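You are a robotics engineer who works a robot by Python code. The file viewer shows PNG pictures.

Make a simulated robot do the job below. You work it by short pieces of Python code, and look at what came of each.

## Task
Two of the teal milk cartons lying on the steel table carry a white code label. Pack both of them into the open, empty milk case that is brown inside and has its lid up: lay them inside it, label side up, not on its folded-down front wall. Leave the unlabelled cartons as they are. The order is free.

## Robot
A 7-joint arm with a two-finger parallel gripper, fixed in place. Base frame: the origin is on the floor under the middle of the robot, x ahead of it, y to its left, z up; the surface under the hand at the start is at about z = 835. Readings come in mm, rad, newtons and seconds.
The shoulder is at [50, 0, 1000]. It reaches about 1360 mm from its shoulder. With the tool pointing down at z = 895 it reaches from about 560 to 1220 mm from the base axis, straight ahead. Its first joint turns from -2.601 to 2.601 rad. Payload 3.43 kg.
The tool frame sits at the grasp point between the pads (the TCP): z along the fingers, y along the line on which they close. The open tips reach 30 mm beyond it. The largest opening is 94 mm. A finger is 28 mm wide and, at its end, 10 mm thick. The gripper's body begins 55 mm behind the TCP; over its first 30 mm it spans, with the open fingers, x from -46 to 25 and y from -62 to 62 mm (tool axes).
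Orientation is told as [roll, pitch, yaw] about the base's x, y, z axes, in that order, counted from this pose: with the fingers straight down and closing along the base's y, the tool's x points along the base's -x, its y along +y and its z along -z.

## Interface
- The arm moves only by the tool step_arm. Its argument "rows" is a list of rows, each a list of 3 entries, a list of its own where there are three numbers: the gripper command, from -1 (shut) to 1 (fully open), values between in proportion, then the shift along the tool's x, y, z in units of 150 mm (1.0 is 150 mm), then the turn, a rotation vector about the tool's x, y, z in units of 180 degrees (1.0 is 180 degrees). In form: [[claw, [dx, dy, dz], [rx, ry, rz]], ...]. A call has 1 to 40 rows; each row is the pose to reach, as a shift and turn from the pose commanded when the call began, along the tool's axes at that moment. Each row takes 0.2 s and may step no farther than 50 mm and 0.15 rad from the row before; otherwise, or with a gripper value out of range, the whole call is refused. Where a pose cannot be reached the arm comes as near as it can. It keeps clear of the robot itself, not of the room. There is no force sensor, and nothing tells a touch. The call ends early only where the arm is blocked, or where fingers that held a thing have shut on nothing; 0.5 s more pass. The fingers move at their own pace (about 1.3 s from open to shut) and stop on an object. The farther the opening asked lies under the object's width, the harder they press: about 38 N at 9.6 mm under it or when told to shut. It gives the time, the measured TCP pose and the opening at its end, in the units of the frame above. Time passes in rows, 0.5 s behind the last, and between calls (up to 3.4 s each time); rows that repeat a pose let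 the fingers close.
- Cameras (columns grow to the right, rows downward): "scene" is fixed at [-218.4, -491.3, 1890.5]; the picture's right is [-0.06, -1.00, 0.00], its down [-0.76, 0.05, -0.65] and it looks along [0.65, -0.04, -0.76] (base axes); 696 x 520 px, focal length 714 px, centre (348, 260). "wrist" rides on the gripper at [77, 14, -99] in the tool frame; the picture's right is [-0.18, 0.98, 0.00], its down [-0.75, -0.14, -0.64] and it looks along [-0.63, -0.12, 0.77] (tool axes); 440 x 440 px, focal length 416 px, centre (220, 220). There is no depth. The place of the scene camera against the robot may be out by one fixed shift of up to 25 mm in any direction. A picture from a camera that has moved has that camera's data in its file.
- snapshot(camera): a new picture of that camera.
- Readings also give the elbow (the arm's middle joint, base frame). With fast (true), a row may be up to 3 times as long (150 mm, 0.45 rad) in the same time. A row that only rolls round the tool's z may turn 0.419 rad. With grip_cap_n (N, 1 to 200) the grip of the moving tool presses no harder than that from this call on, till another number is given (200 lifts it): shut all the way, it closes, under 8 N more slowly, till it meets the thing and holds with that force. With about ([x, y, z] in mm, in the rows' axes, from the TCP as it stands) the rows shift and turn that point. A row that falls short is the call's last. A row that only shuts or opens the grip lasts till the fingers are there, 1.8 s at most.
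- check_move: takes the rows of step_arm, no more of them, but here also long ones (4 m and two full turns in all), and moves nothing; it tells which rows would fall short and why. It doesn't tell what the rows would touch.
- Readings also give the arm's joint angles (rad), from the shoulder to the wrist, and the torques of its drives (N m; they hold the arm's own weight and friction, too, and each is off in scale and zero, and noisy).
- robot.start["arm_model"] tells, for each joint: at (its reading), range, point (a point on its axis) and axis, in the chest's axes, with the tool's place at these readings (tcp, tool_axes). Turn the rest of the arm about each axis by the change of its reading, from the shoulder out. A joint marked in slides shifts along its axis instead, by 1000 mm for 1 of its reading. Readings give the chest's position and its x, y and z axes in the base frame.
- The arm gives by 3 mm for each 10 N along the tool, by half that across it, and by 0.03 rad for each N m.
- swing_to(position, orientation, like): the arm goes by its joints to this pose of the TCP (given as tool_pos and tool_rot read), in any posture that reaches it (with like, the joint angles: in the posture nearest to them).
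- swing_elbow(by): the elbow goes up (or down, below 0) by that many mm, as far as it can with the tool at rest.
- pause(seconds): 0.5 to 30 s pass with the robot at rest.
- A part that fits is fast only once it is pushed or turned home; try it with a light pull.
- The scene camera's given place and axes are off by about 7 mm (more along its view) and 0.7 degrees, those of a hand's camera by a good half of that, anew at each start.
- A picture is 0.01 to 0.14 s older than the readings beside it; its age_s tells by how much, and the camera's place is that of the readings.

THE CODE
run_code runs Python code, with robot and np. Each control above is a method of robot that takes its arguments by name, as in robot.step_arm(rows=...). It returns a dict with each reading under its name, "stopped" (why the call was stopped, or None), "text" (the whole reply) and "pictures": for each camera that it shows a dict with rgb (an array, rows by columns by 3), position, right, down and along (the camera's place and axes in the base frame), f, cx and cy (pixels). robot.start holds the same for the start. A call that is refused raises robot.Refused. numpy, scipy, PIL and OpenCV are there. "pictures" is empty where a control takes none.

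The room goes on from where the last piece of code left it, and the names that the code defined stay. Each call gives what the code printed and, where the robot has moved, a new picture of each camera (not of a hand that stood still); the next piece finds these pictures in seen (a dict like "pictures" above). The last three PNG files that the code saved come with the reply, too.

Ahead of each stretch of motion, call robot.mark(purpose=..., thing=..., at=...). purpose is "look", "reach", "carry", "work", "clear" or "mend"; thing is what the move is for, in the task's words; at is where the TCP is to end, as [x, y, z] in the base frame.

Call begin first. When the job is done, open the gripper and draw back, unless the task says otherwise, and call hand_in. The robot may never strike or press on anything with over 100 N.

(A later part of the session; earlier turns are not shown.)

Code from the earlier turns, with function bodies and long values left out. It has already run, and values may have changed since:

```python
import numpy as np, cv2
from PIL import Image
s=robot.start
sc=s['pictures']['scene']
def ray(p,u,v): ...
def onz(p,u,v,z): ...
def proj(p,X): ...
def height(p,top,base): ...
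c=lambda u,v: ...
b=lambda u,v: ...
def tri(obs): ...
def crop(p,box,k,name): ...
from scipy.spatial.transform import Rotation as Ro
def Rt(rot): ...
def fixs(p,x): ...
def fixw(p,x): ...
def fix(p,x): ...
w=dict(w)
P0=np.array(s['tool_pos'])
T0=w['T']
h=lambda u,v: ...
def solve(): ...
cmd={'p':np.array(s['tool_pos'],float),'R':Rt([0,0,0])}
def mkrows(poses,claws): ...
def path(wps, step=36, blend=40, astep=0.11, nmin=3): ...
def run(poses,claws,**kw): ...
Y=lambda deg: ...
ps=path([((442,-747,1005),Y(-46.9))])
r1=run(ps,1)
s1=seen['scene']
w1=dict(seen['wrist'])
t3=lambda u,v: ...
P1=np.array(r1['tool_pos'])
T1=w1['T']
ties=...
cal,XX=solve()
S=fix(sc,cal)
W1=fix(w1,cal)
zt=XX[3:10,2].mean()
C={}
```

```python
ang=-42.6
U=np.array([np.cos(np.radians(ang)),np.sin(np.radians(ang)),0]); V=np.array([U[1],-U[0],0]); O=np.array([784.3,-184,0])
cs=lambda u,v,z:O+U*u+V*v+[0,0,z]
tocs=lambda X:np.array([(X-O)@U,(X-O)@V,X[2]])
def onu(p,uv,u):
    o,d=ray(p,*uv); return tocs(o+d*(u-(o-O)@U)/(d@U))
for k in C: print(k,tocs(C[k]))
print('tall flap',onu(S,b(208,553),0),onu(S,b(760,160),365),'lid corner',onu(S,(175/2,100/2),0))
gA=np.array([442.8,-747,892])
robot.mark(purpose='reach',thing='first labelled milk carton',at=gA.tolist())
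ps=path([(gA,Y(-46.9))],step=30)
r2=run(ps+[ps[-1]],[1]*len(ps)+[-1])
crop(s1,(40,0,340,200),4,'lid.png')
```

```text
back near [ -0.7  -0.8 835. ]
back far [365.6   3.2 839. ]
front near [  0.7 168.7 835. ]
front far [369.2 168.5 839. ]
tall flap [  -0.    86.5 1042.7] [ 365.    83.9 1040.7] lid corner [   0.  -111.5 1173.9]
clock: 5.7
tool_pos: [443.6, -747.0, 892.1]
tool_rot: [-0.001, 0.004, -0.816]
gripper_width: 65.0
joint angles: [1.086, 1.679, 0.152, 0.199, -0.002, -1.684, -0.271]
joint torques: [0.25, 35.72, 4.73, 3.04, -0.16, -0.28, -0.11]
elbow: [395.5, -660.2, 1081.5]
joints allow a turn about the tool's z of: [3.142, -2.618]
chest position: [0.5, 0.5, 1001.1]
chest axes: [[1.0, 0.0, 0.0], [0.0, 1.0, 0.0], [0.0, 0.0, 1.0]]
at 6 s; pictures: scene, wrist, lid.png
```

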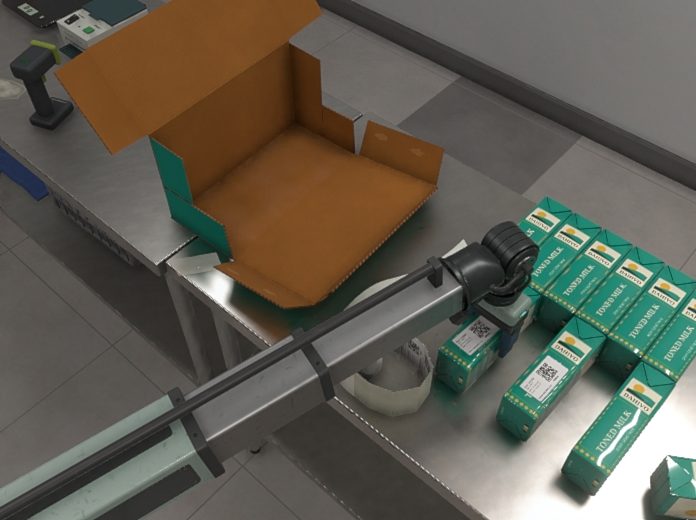

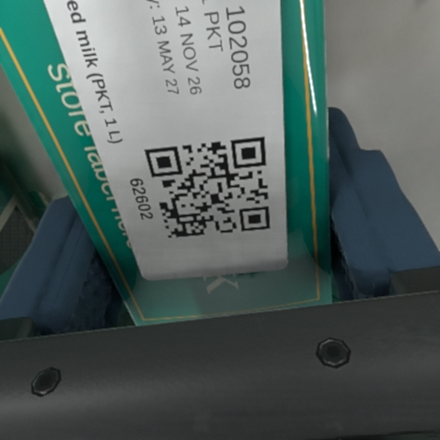

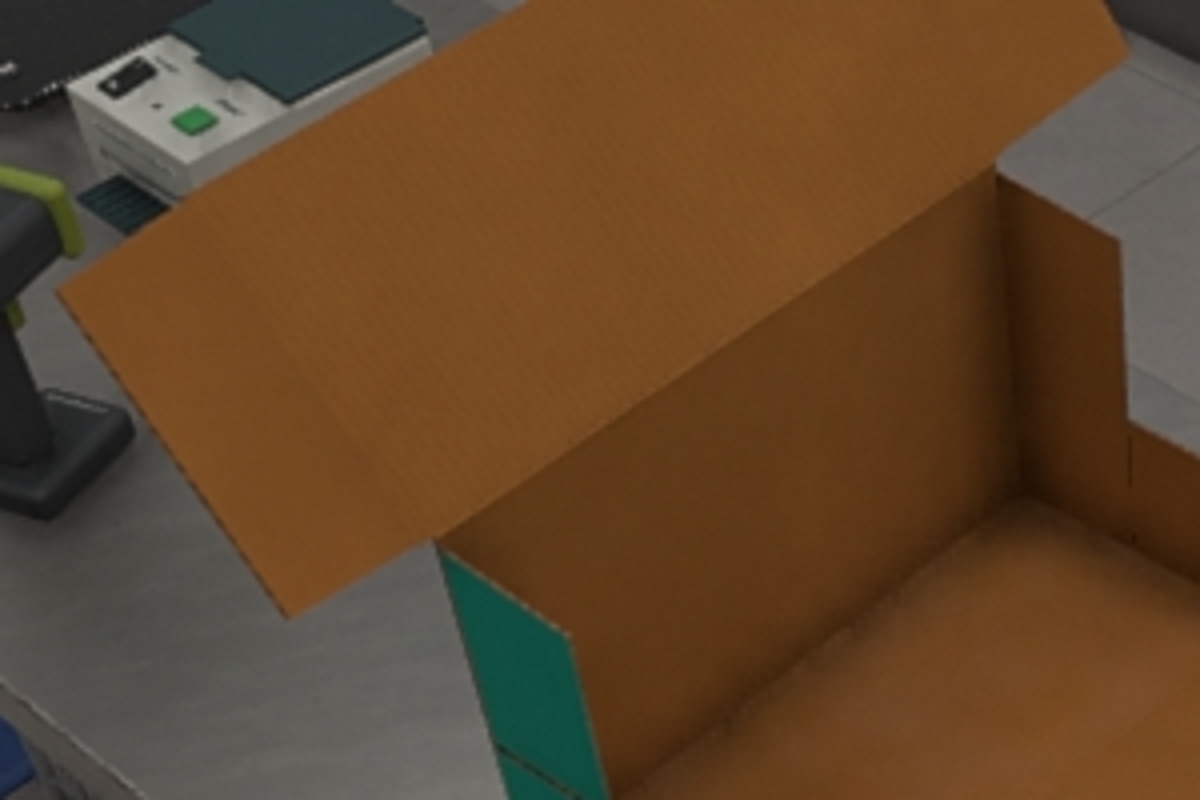

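```python
Sh=np.array([50,0,1000.]); Wr=P0+[0,0,200]; ax=(Wr-Sh)/np.linalg.norm(Wr-Sh); lf=np.cross([0,0,1],ax); lf/=np.linalg.norm(lf); up=np.cross(ax,lf)
A=[];B=[]
for uv,sl,su in [((1222,232),-1,1),((650,830),-1,1),((1245,345),-1,-1),((695,905),-1,-1),((555,745),1,1)]:
    o,d=ray(S,*b(*uv)); n=np.cross(d,ax); n/=np.linalg.norm(n); A.append([sl*n@lf,su*n@up]); B.append(n@(o-Sh))
sol=np.linalg.lstsq(np.array(A),np.array(B),rcond=None)[0]; print('half w,h',sol,np.array(A)@sol-B)
for u,v in [(250,59),(255,59),(120,129)]:
    W=cs(u,v,1096); a=(W-Sh)/np.linalg.norm(W-Sh); l=np.cross([0,0,1],a); l/=np.linalg.norm(l); q=cs(0,87,1045)-Sh
    print(u,v,W,np.linalg.norm(W-Sh),'flap corner along,left,up',q@a,q@l,q@np.cross(a,l))
crop(seen['scene'],(400,200,560,380),7,'hand.png')
```

```text
half w,h [28.4 24.8] [ 1.7 -1.1 -5.1 -2.4 -7.2]
250 59 [ 928.4 -396.6 1096. ] 968.562193050543 flap corner along,left,up 718.569174940869 51.9046420143505 -26.351452213839263
255 59 [ 932.1 -400.  1096. ] 973.2873853604667 flap corner along,left,up 718.4971805914458 53.06770404462514 -25.99558310929921
120 129 [ 785.3 -360.2 1096. ] 824.3994476389593 flap corner along,left,up 716.0361416545215 74.3573928401574 -38.64417221441863
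at 6 s; pictures: hand.png
```

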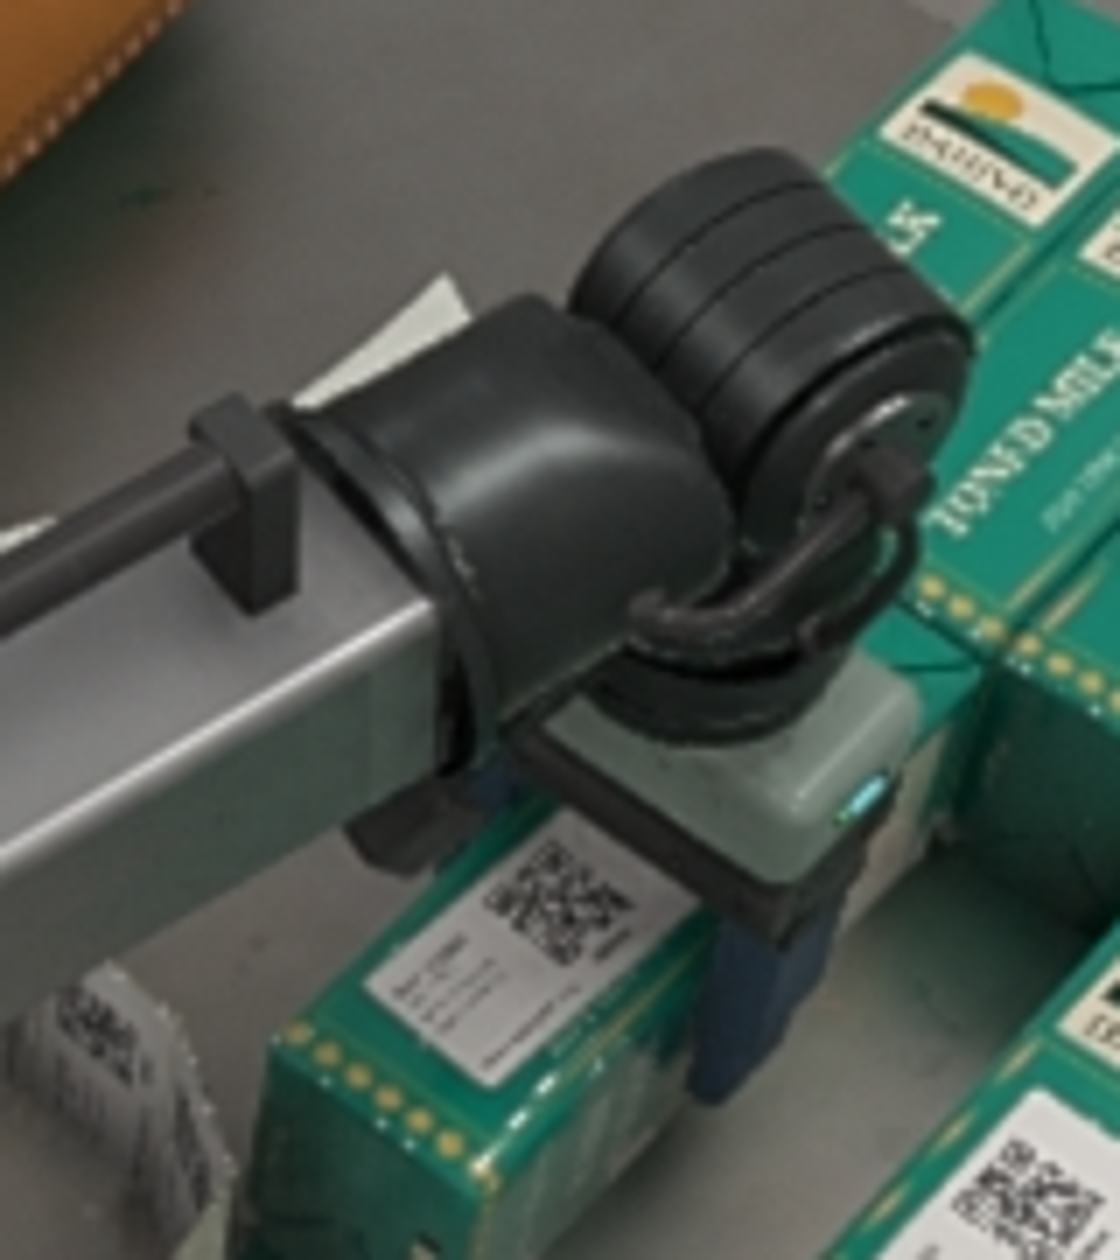

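```python
pre=cs(246,72,960)
ps=path([(gA+[-3,3,128],Y(-46.9)),(cs(244,80,1020),Y(ang)),(pre,Y(ang))],step=42,blend=42)
print(len(ps),robot.check_move(rows=mkrows(ps,[-1]*len(ps)))['text'])
robot.mark(purpose='carry',thing='first labelled milk carton',at=pre.tolist())
r3=run(ps,-1)
```

```text
20 every row is in reach
clock: 10.3
tool_pos: [918.6, -404.2, 960.3]
tool_rot: [-0.006, 0.0, -0.746]
gripper_width: 65.0
joint angles: [0.435, 1.737, 0.216, 0.255, -0.005, -1.737, 0.312]
joint torques: [0.69, 55.41, 8.05, 7.92, -0.24, -0.22, -0.31]
elbow: [829.9, -361.3, 1146.2]
joints allow a turn about the tool's z of: [2.618, -3.316]
chest position: [0.8, 0.4, 1001.1]
chest axes: [[1.0, 0.0, -0.0003], [0.0, 1.0, 0.0001], [0.0003, -0.0001, 1.0]]
at 10 s; pictures: scene, wrist
```

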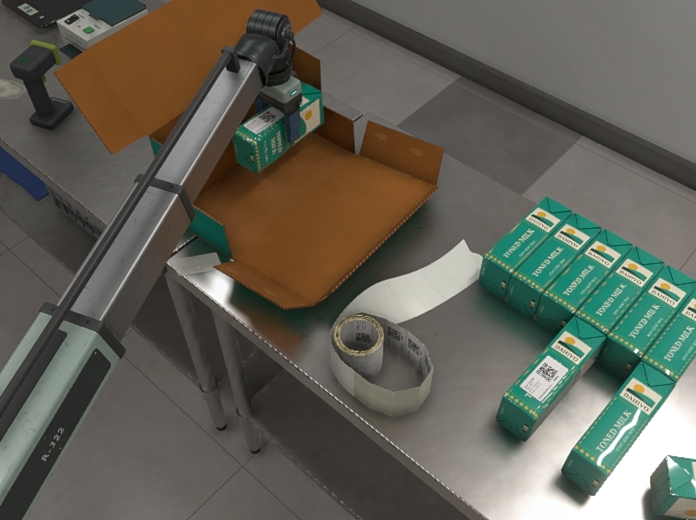

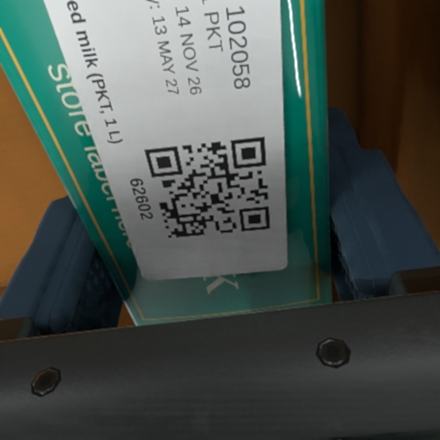

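```python
s3=seen['scene']; w3=dict(seen['wrist']); w3['T']=Rt(r3['tool_rot']); P3=np.array(r3['tool_pos']); T3=w3['T']
print(tocs(P3))
def over(p,pf,box,k,name,lines,gam=1):
    a=(255*(p['rgb']/255.)**gam).astype(np.uint8)
    im=Image.fromarray(a).crop(box); a=np.array(im.resize((im.width*k,im.height*k),Image.BICUBIC))
    for L,col in lines:
        pts=[(proj(pf,X)-box[:2])*k for X in L]
        for i in range(len(pts)-1): cv2.line(a,tuple(int(x) for x in pts[i]),tuple(int(x) for x in pts[i+1]),col,1)
    Image.fromarray(a).save(name)
def cartl(P,T,hw=29):
    return [([P+T@[x,y,z] for x,y in [(99,hw),(99,-hw),(-99,-hw),(-99,hw),(99,hw)]],(255,0,0)) for z in(-24,57)]
floor=[([cs(3,3,839),cs(366,3,839),cs(366,168,839),cs(3,168,839),cs(3,3,839)],(0,255,255))]
over(s3,S,(200,40,380,200),7,'a.png',cartl(P3,T3)+floor)
over(w3,fix(w3,cal),(0,0,440,440),3,'b.png',[([cs(u,v,839) for u in (200,230)],(0,255,255)) for v in (-7,3,13,168)],gam=.6)
```

```text
[247.9  71.2 960.3]
at 10 s; pictures: a.png, b.png
```

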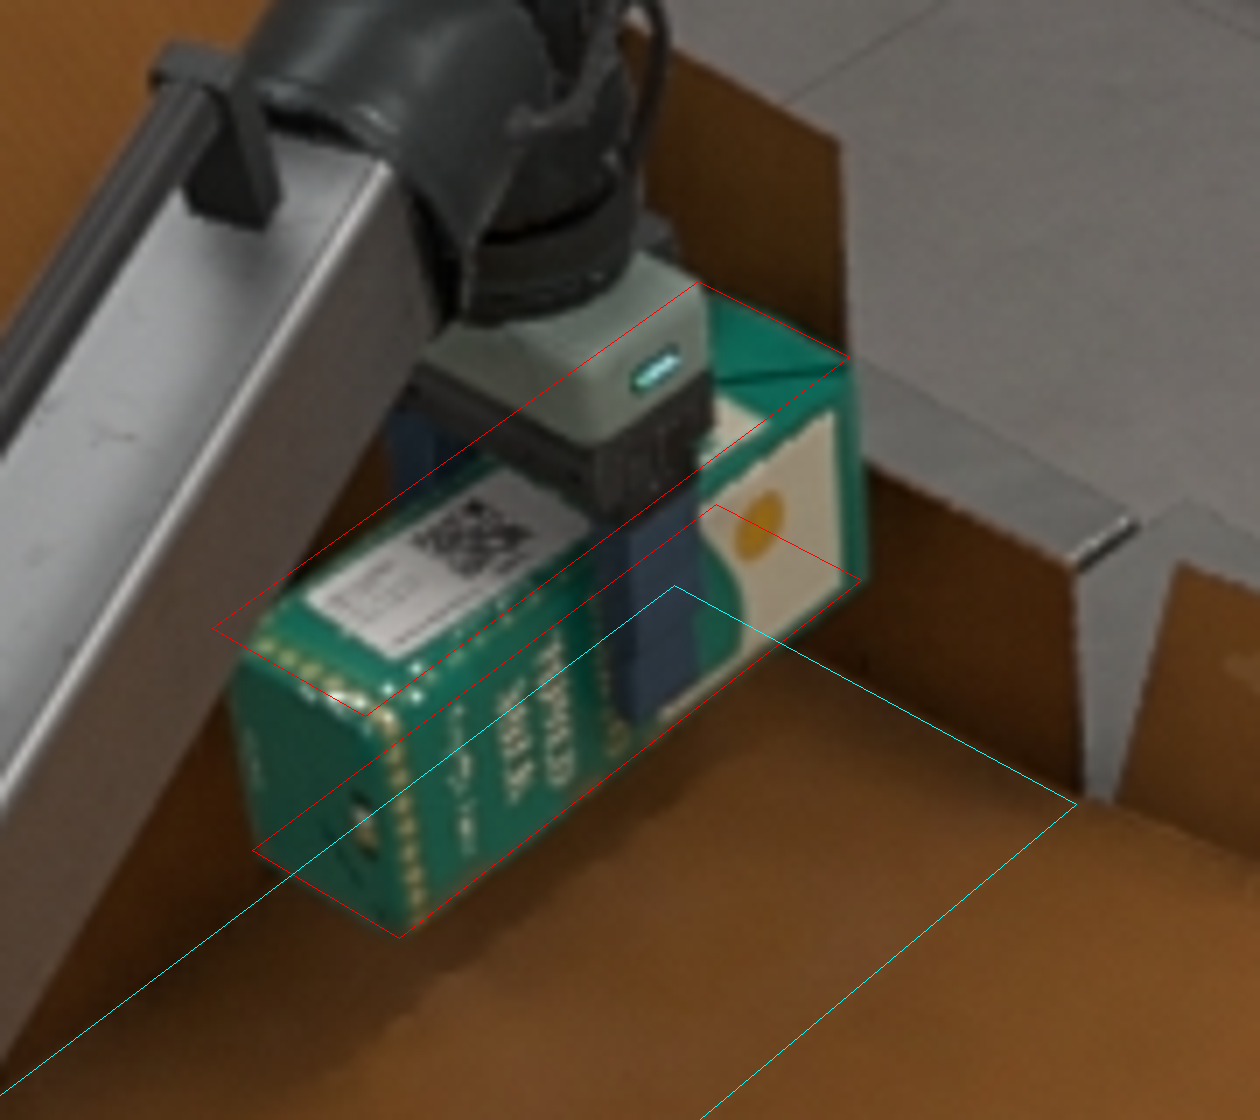

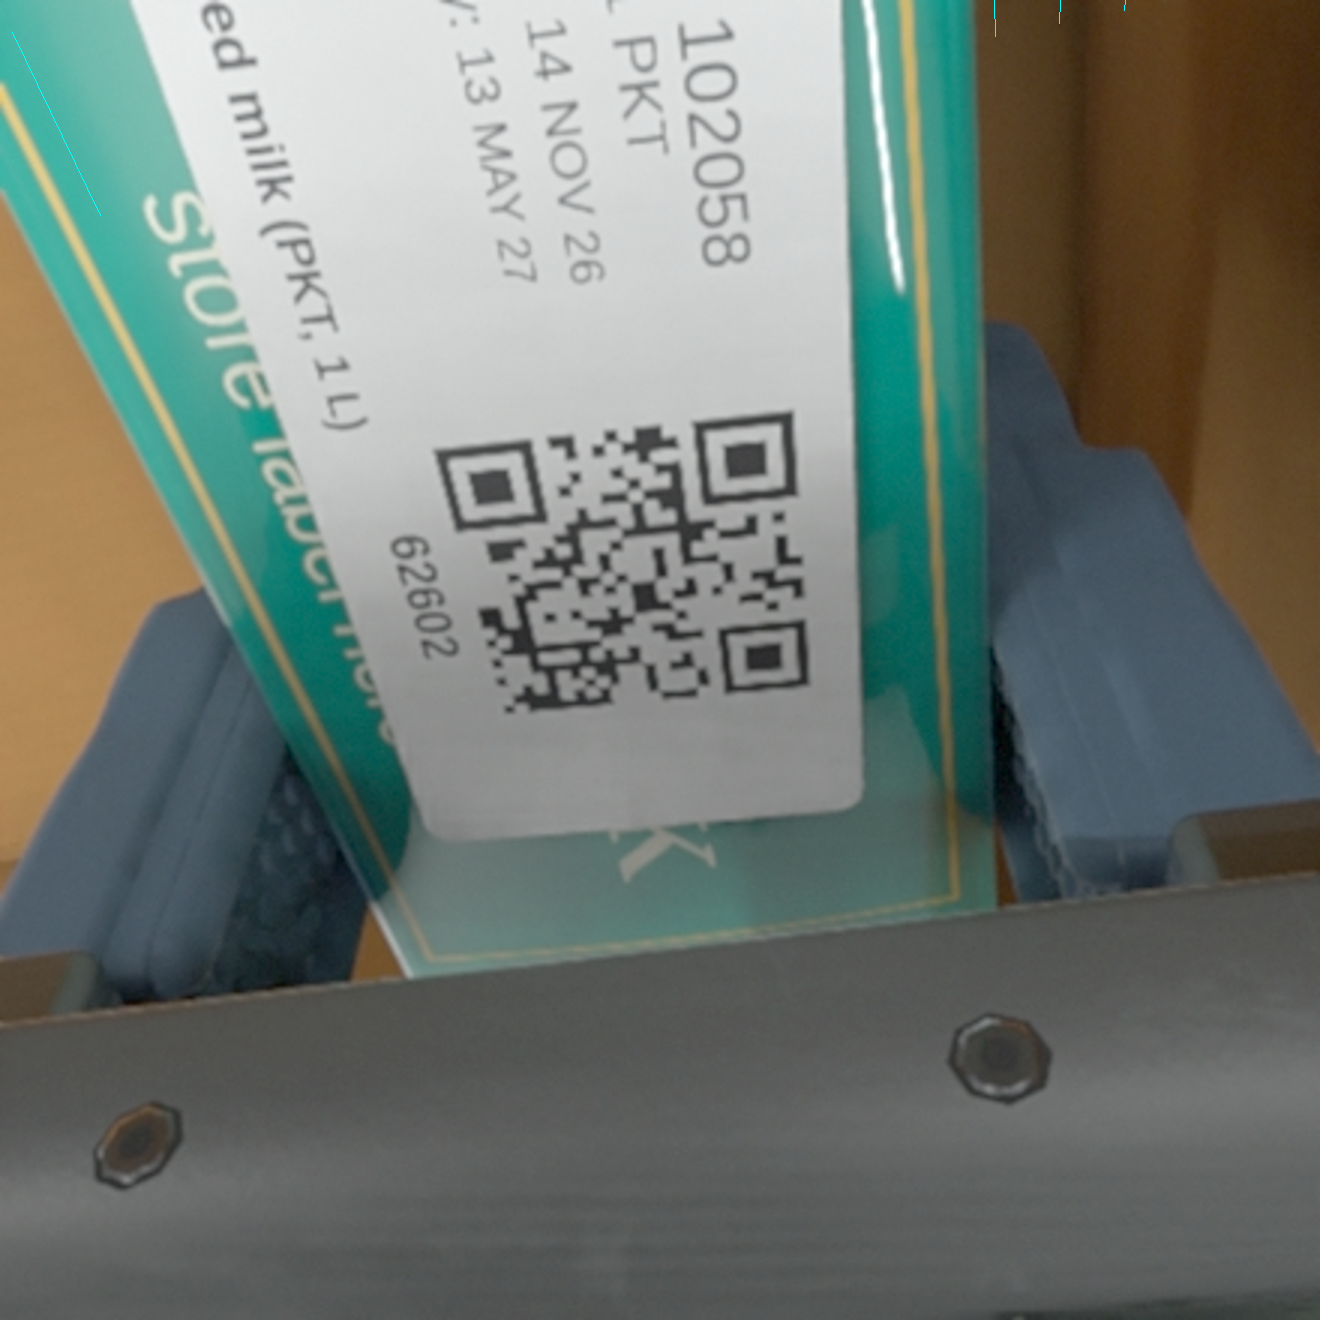

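```python
pA=cs(250,57.5,894.5)
ps=path([(cs(250,57.5,925),Y(ang)),(pA,Y(ang))],step=16,blend=15)
robot.mark(purpose='carry',thing='first labelled milk carton',at=pA.tolist())
r4=run(ps,-1); print(tocs(np.array(r4['tool_pos'])))
```

```text
clock: 11.9
tool_pos: [931.0, -395.7, 895.3]
tool_rot: [-0.001, 0.004, -0.748]
gripper_width: 65.0
joint angles: [0.422, 1.67, 0.216, 0.255, -0.002, -1.674, 0.325]
joint torques: [0.33, 51.86, 5.12, 3.87, -0.17, -0.19, -0.32]
elbow: [841.7, -358.3, 1084.5]
joints allow a turn about the tool's z of: [2.618, -3.316]
chest position: [0.7, 0.4, 1001.1]
chest axes: [[1.0, 0.0, -0.0002], [0.0, 1.0, 0.0001], [0.0002, -0.0001, 1.0]]
[251.3  56.5 895.3]
at 12 s; pictures: scene, wrist
```

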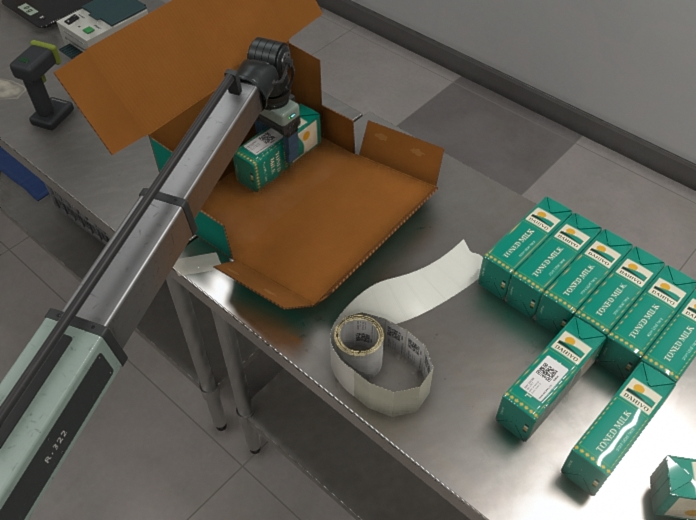

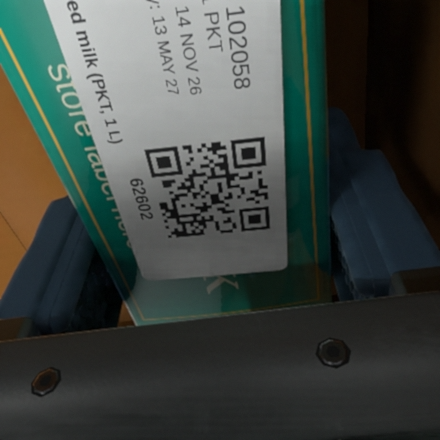

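```python
w4=dict(seen['wrist']); w4['T']=Rt(r4['tool_rot']); W4=fix(w4,cal)
print('fold',tocs(onz(W4,0,218,839)),tocs(onz(W4,27,254,839)))
g=lambda mm:2*mm/94-1
robot.mark(purpose='clear',thing='first labelled milk carton',at=pA.tolist())
r5=run([(pA,Y(ang))],[g(72)])
```

```text
fold [278.1 168.5 839. ] [302.9 167.3 839. ]
clock: 12.8
tool_pos: [931.1, -395.8, 895.0]
tool_rot: [-0.001, 0.004, -0.748]
gripper_width: 72.0
joint angles: [0.422, 1.669, 0.216, 0.255, -0.002, -1.674, 0.325]
joint torques: [0.13, 40.99, 4.24, 2.73, -0.1, -0.12, -0.18]
elbow: [841.2, -353.6, 1084.3]
joints allow a turn about the tool's z of: [2.618, -3.316]
chest position: [0.5, 0.5, 1001.1]
chest axes: [[1.0, 0.0, 0.0], [0.0, 1.0, 0.0], [0.0, 0.0, 1.0]]
at 13 s; pictures: scene, wrist
```

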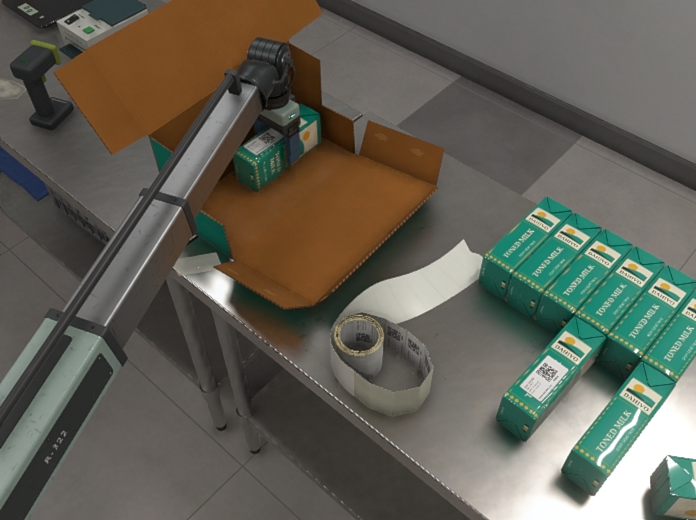

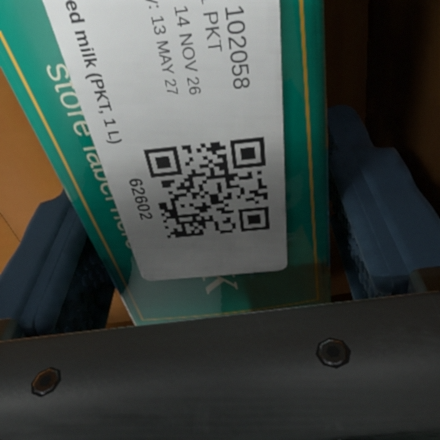

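```python
preB=np.array([355,-831.6,975])
ps=path([(cs(250,57.5,1015),Y(ang)),(preB+[0,0,40],Y(-46.9)),(preB,Y(-46.9))],step=46,blend=35)
cl=[g(72) if tocs(p)[1]<130 else 1 for p,_ in ps]
print(len(ps),robot.check_move(rows=mkrows(ps,cl))['text'])
robot.mark(purpose='reach',thing='second labelled milk carton',at=preB.tolist())
r6=run(ps,cl)
```

```text
22 every row is in reach
clock: 17.6
tool_pos: [355.5, -832.4, 976.0]
tool_rot: [0.0, 0.003, -0.815]
gripper_width: 94.0
joint angles: [1.218, 1.766, 0.187, 0.218, 0.0, -1.768, -0.401]
joint torques: [-0.35, 38.76, 7.18, 5.8, -0.24, -0.09, -0.22]
elbow: [322.4, -740.5, 1156.8]
joints allow a turn about the tool's z of: [3.316, -2.618]
chest position: [0.5, 0.5, 1001.1]
chest axes: [[1.0, -0.0001, 0.0], [0.0001, 1.0, 0.0], [0.0, 0.0, 1.0]]
at 18 s; pictures: scene, wrist
```

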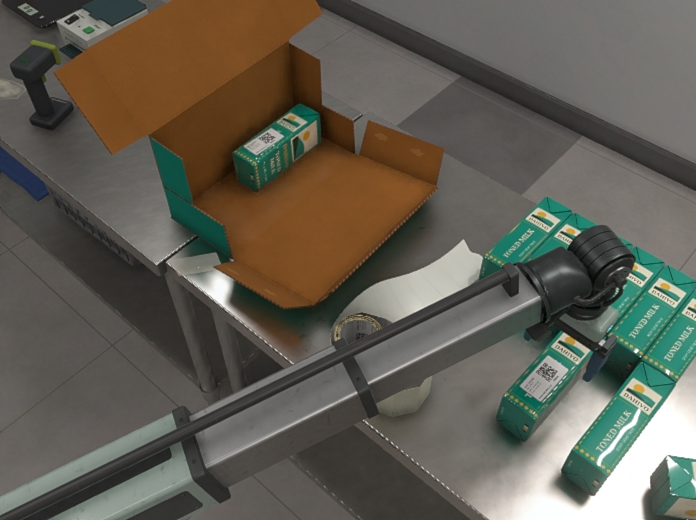

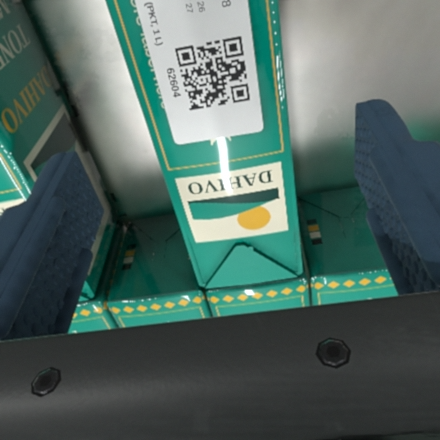

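```python
s6=seen['scene']; w6=dict(seen['wrist']); w6['T']=Rt(r6['tool_rot']); W6=fix(w6,cal); P6=np.array(r6['tool_pos'])
for q in [(105,0),(160,170),(199,290),(305,277),(293,150),(277,0)]: print(q,Y(-46.9).T@(onz(W6,*q,915.3)-P6))
over(w6,W6,(0,0,440,440),3,'b.png',cartl(np.r_[P6[:2],891.3],Y(-46.9))[:1])
over(s6,S,(170,70,380,270),6,'a.png',cartl(np.array(r5['tool_pos']),Rt(r5['tool_rot']))+floor+[(L,(255,255,0)) for L,_ in cartl(cs(120,128,895),Y(ang))])
```

```text
(105, 0) [ 52.  -27.9  60.7]
(160, 170) [-18.1 -28.4  60.7]
(199, 290) [-101.3  -28.8   60.7]
(305, 277) [-101.4   31.8   60.7]
(293, 150) [-18.8  31.1  60.7]
(277, 0) [41.2 30.  60.7]
at 18 s; pictures: b.png, a.png
```

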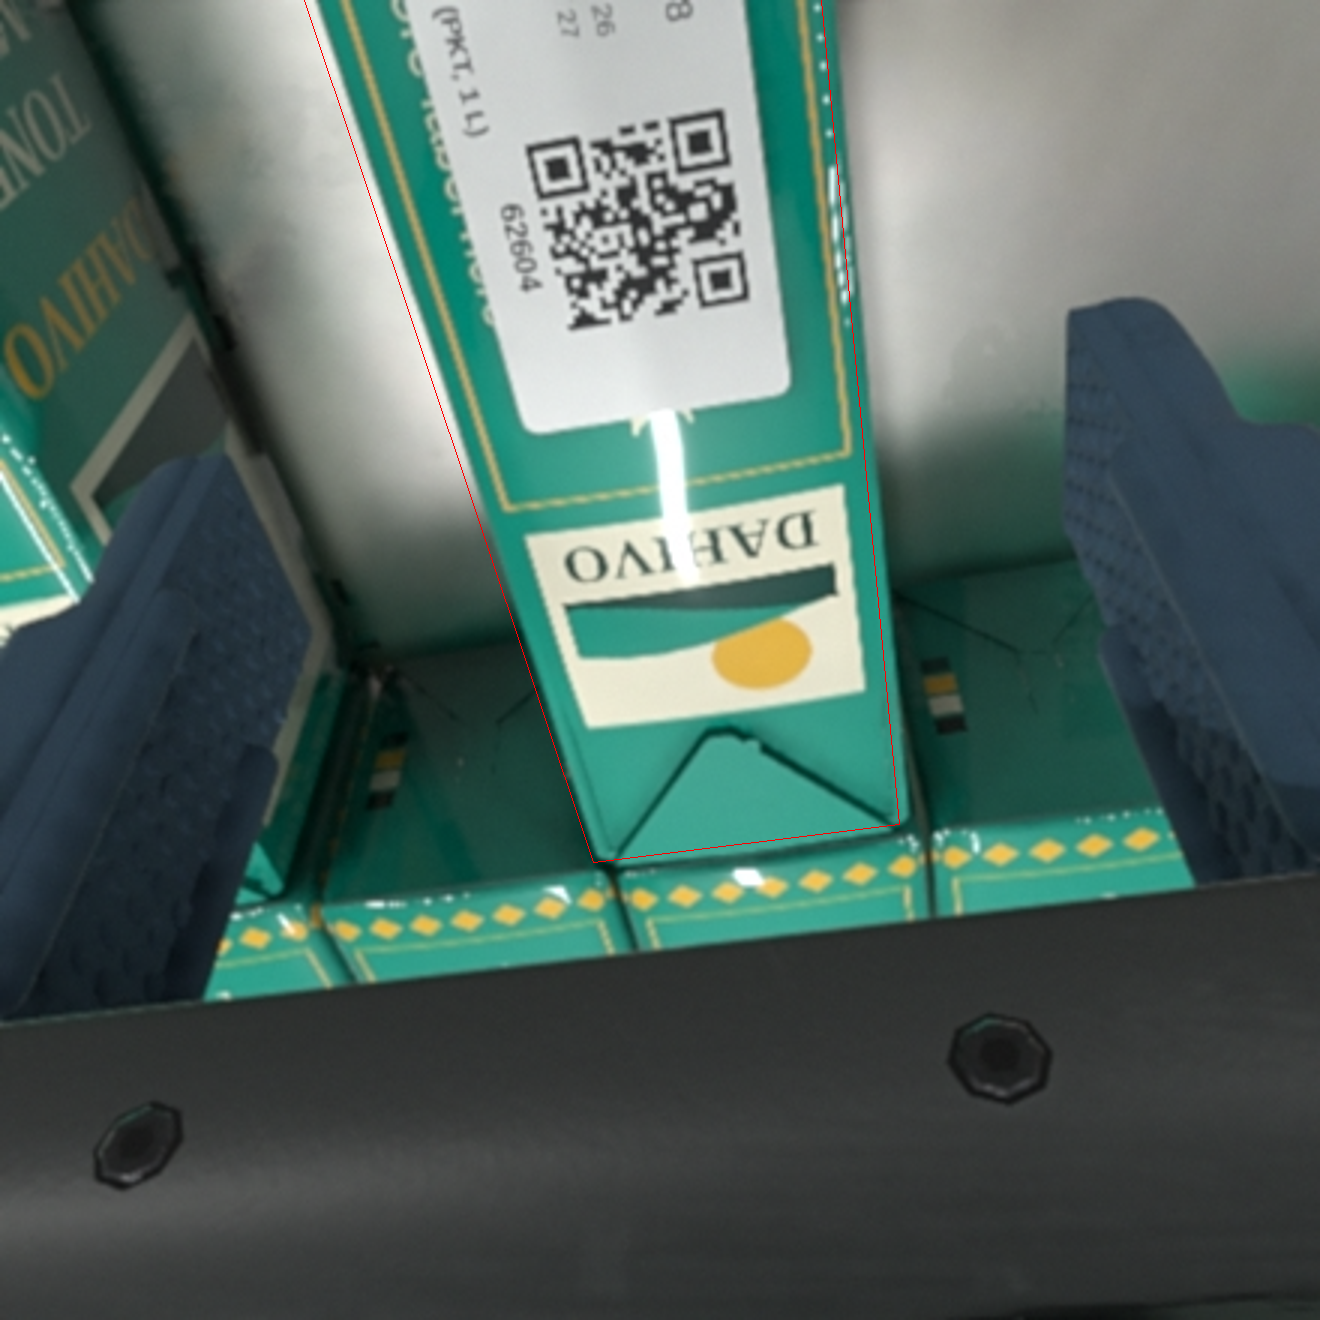

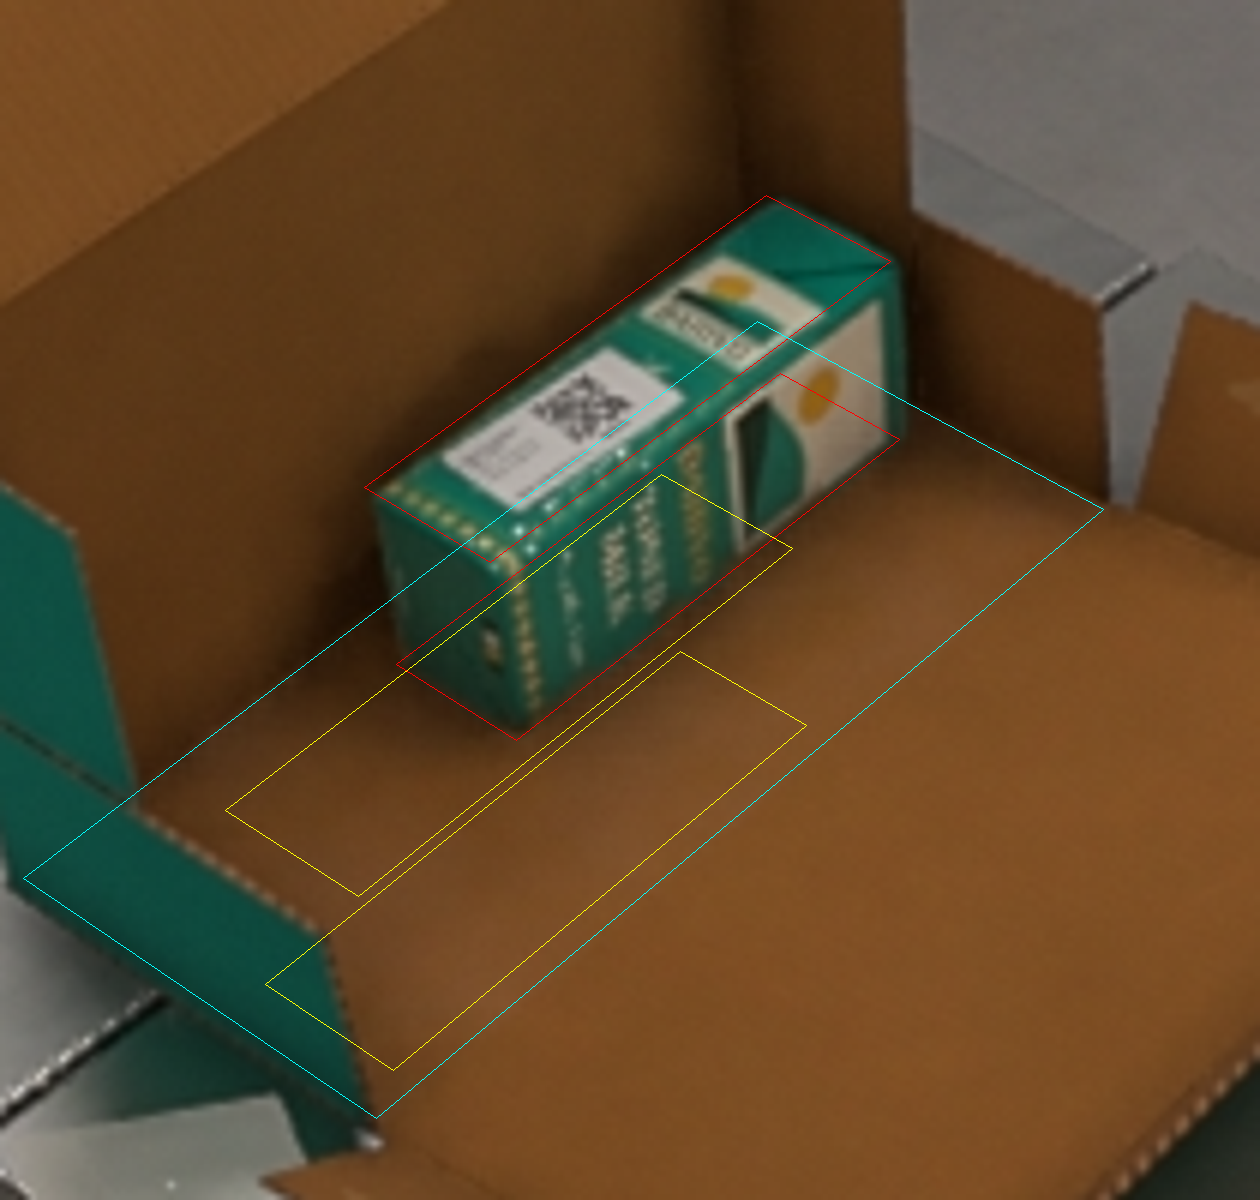

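```python
gB=np.array([356.6,-831.8,892])
robot.mark(purpose='reach',thing='second labelled milk carton',at=gB.tolist())
ps=path([(gB,Y(-46.7))],step=30)
r7=run(ps+[ps[-1]],[1]*len(ps)+[-1])
```

```text
clock: 20.2
tool_pos: [358.2, -832.9, 891.8]
tool_rot: [0.0, 0.003, -0.815]
gripper_width: 65.0
joint angles: [1.216, 1.674, 0.182, 0.211, -0.002, -1.676, -0.4]
joint torques: [-1.17, 37.47, 3.02, -0.67, 0.04, -0.69, -0.28]
elbow: [324.3, -739.6, 1082.3]
joints allow a turn about the tool's z of: [3.316, -2.618]
chest position: [0.5, 0.4, 1001.1]
chest axes: [[1.0, 0.0, 0.0], [0.0, 1.0, 0.0001], [0.0, -0.0001, 1.0]]
at 20 s; pictures: scene, wrist
```

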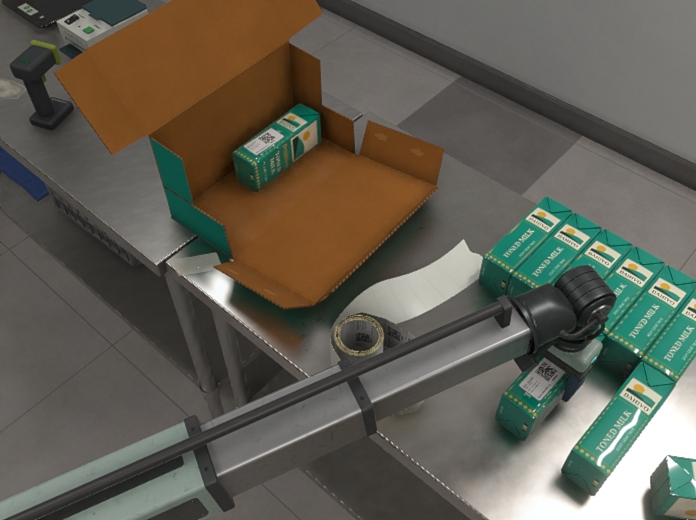

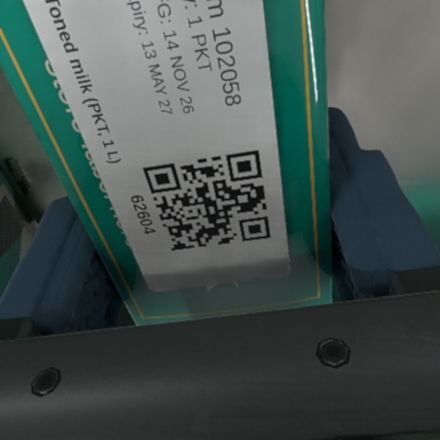

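```python
pB=cs(117,128,894)
dense=path([(gB+[-3,3,133],Y(-46.7)),(cs(120,140,1025),Y(ang)),(cs(117,128.5,912),Y(ang)),(pB,Y(ang))],step=2,blend=38,astep=.005)
PP=np.array([cmd['p']]+[p for p,_ in dense]); L=np.cumsum(np.linalg.norm(np.diff(PP,axis=0),axis=1))
head=[12,28]; tail=[34,28,23,19,15,12,9,6,4]; mid=L[-1]-sum(head)-sum(tail); n=int(np.ceil(mid/43))
ps=[dense[int(np.argmin(abs(L-x)))] for x in np.cumsum(head+[mid/n]*n+tail)]
print(np.array([tocs(p) for p,_ in ps])[-13:])
ck=robot.check_move(rows=mkrows(ps,[-1]*len(ps)))['text']; print(len(ps),ck)
assert 'every row' in ck
robot.mark(purpose='carry',thing='second labelled milk carton',at=pB.tolist())
r8=run(ps,-1); print(tocs(np.array(r8['tool_pos'])))
```

```text
[[ 119.9  297.8 1025. ]
 [ 119.9  255.9 1025. ]
 [ 119.9  214.  1025. ]
 [ 120.   172.1 1024.7]
 [ 119.6  143.2 1009.3]
 [ 118.8  135.5  980.7]
 [ 118.2  133.3  958.8]
 [ 117.7  131.3  939. ]
 [ 117.4  129.9  925.1]
 [ 117.1  128.9  913.1]
 [ 117.   128.3  903.2]
 [ 117.   128.1  897.2]
 [ 117.   128.   894. ]]
27 every row is in reach
clock: 22.3
tool_pos: [440.6, -736.7, 1026.0]
tool_rot: [-0.003, 0.001, -0.8]
gripper_width: 14.8
joint angles: [1.084, 1.834, 0.168, 0.195, -0.003, -1.834, -0.283]
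joint torques: [0.81, 35.53, 8.15, 7.39, -0.22, -0.03, -0.14]
elbow: [393.7, -650.7, 1197.4]
joints allow a turn about the tool's z of: [3.142, -2.618]
chest position: [0.5, 0.5, 1001.1]
chest axes: [[1.0, 0.0001, 0.0], [-0.0001, 1.0, 0.0], [0.0, 0.0, 1.0]]
stopped in row 7: the held thing left the tool; the commanded pose is now the measured one
[ 121.1  639.5 1026. ]
at 22 s; pictures: scene, wrist
```

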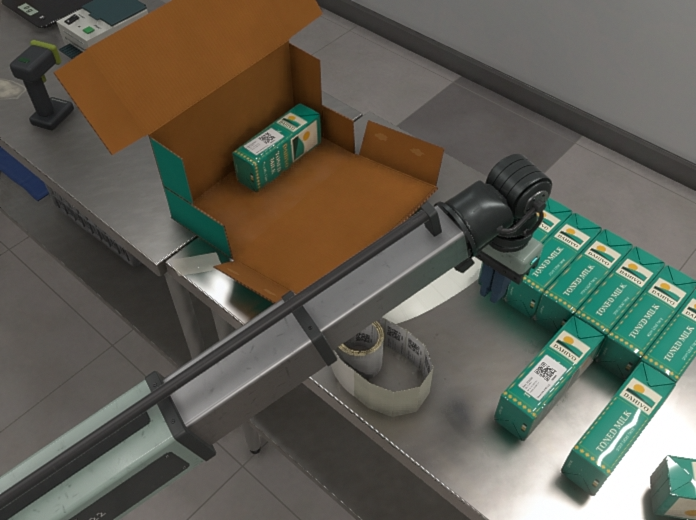

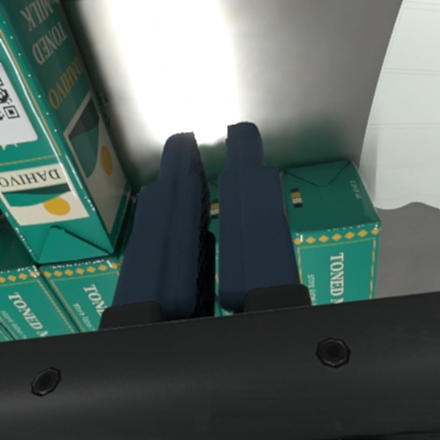

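```python
s8=seen['scene']; w8=dict(seen['wrist']); w8['T']=Rt(r8['tool_rot']); W8=fix(w8,cal)
over(s8,S,(470,280,650,460),6,'a.png',cartl(np.array([357.3,-832.6,892]),Y(-46.7)))
over(w8,W8,(0,0,440,440),3,'b.png',cartl(np.array([357.3,-832.6,892]),Y(-46.7)))
d=np.abs(s8['rgb'].astype(int)-sc['rgb']).max(2).clip(0,85)*3
Image.fromarray(d.astype(np.uint8)).resize((1392,1040)).save('d.png')
```

```text
at 22 s; pictures: a.png, b.png, d.png
```

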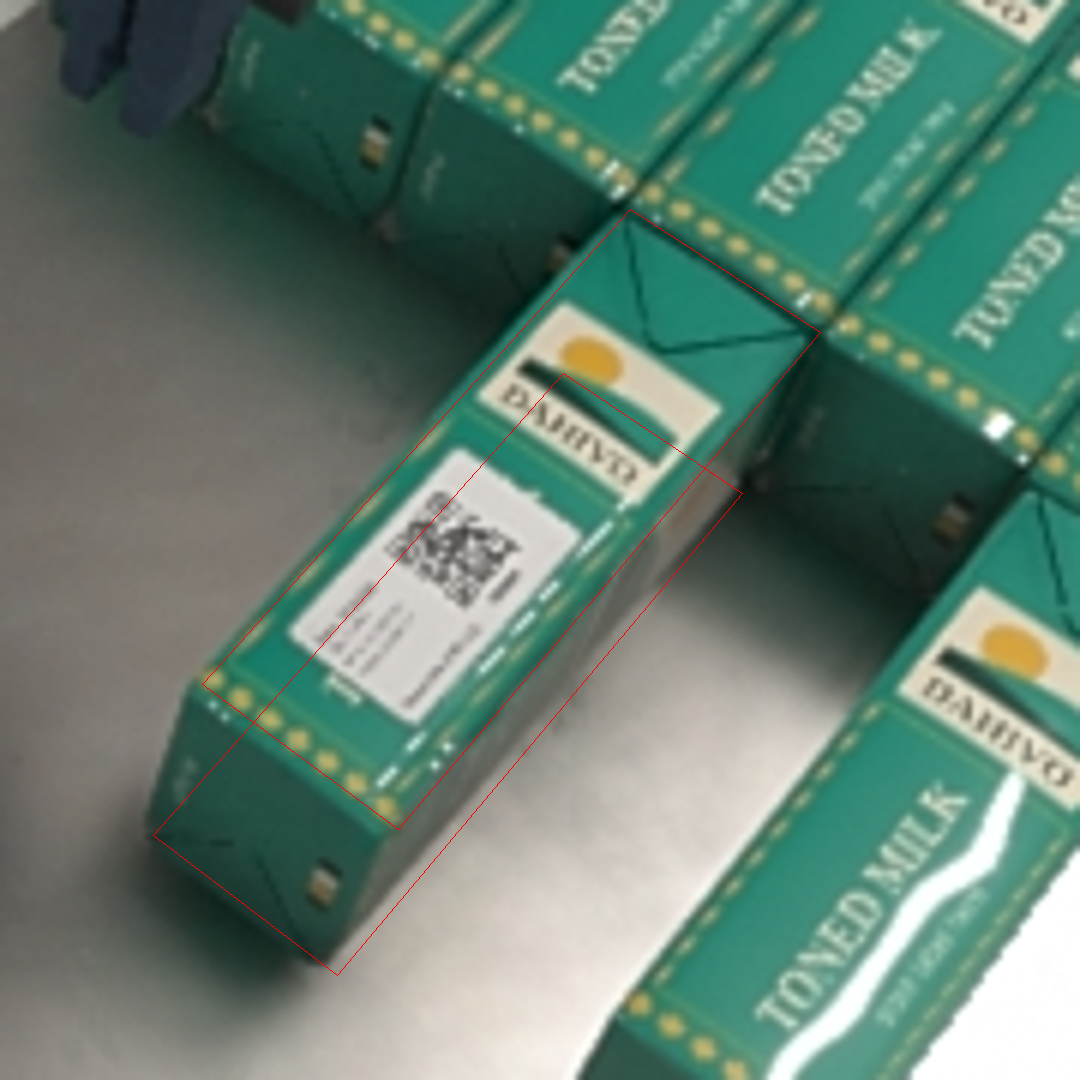

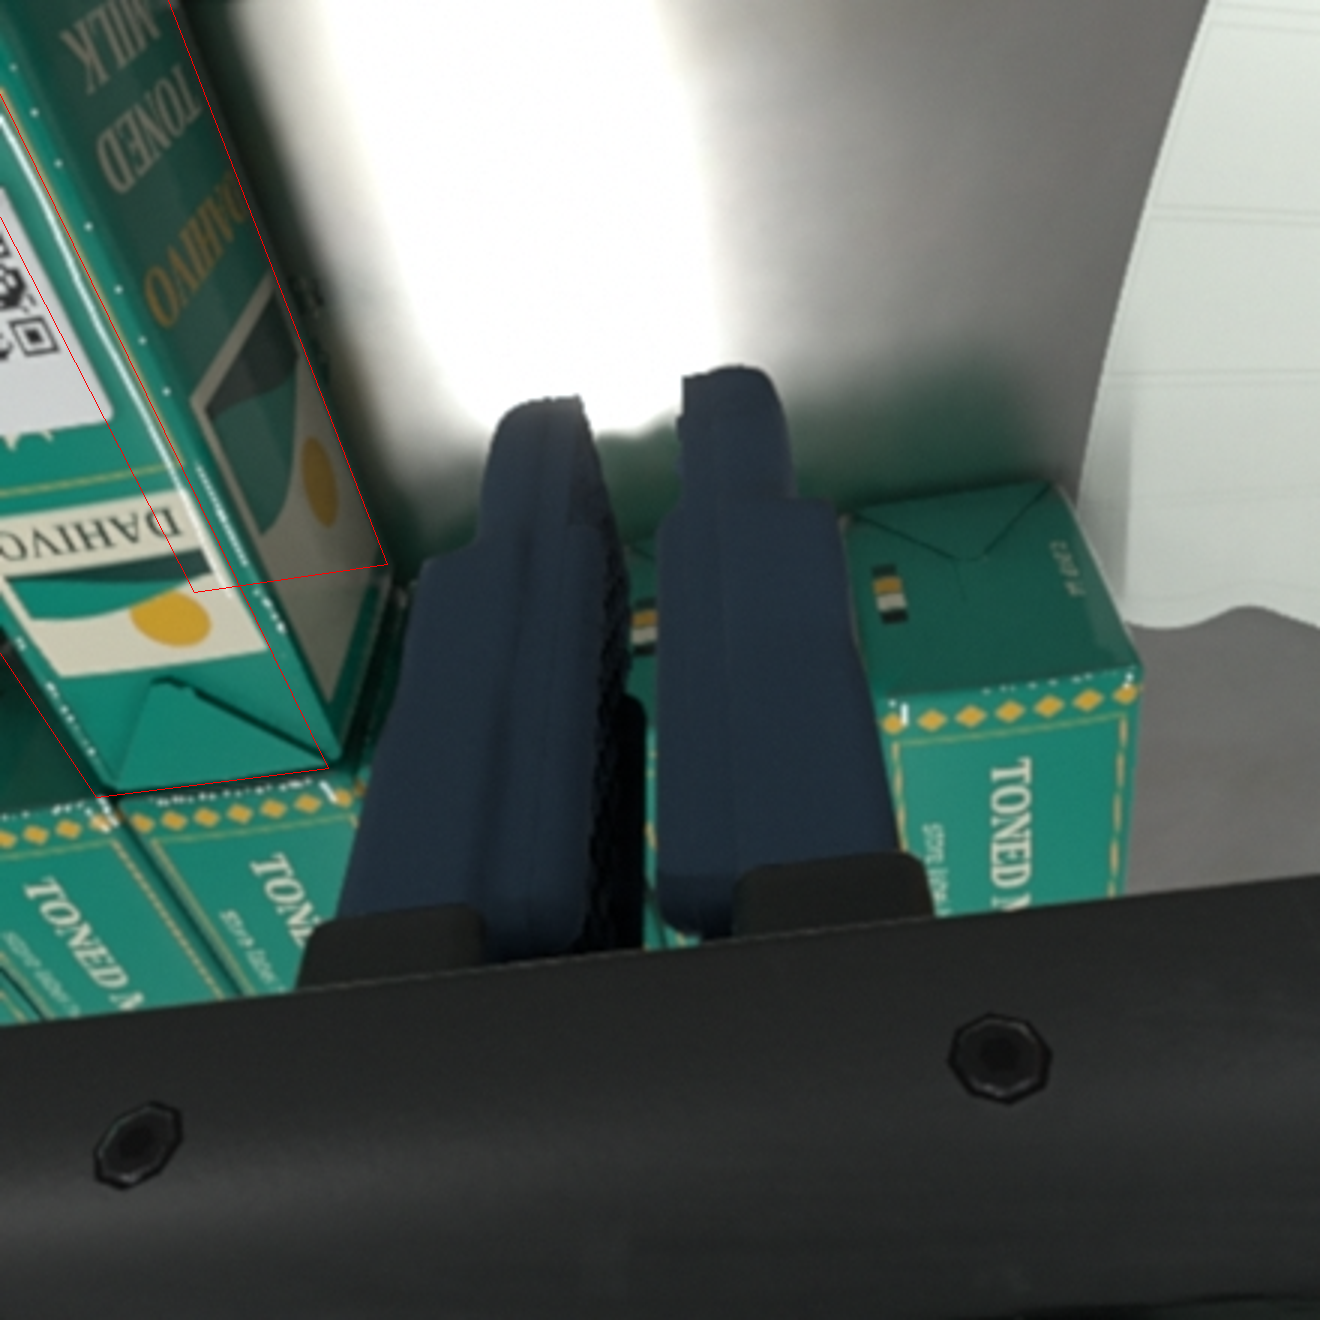

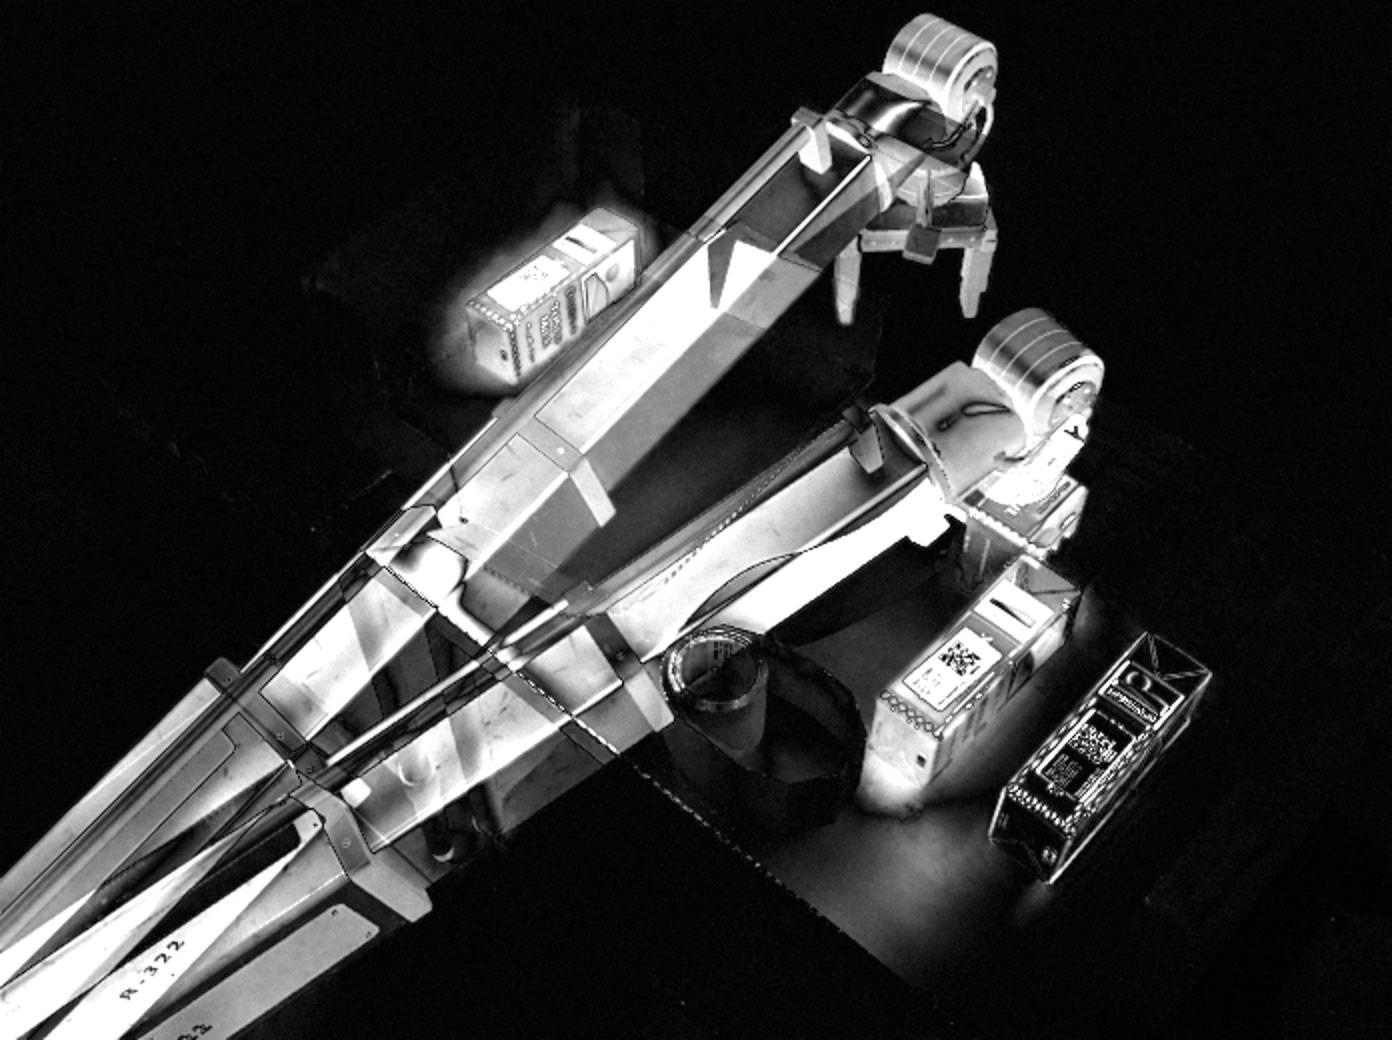

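```python
gB=np.array([356.6,-829.6,876])
robot.mark(purpose='mend',thing='second labelled milk carton',at=gB.tolist())
ps=path([(gB+[0,0,128],Y(-46.7)),(gB,Y(-46.7))],step=26,blend=35)
print(len(ps),[round(p[2]) for p,_ in ps])
r9=run(ps+[ps[-1]],[1]*len(ps)+[-1],grip_cap_n=200)
```

```text
12 [1025, 1021, 1017, 1013, 1007, 992, 967, 942, 917, 895, 881, 876]
clock: 26.4
tool_pos: [355.8, -829.9, 875.2]
tool_rot: [-0.001, -0.001, -0.816]
gripper_width: 64.8
joint angles: [1.218, 1.656, 0.18, 0.208, 0.0, -1.656, -0.4]
joint torques: [0.16, 37.75, 3.51, 2.13, -0.15, -0.08, -0.25]
elbow: [317.7, -735.9, 1068.6]
joints allow a turn about the tool's z of: [3.316, -2.618]
chest position: [0.5, 0.5, 1001.1]
chest axes: [[1.0, 0.0, 0.0], [0.0, 1.0, 0.0], [0.0, 0.0, 1.0]]
at 26 s; pictures: scene, wrist
```

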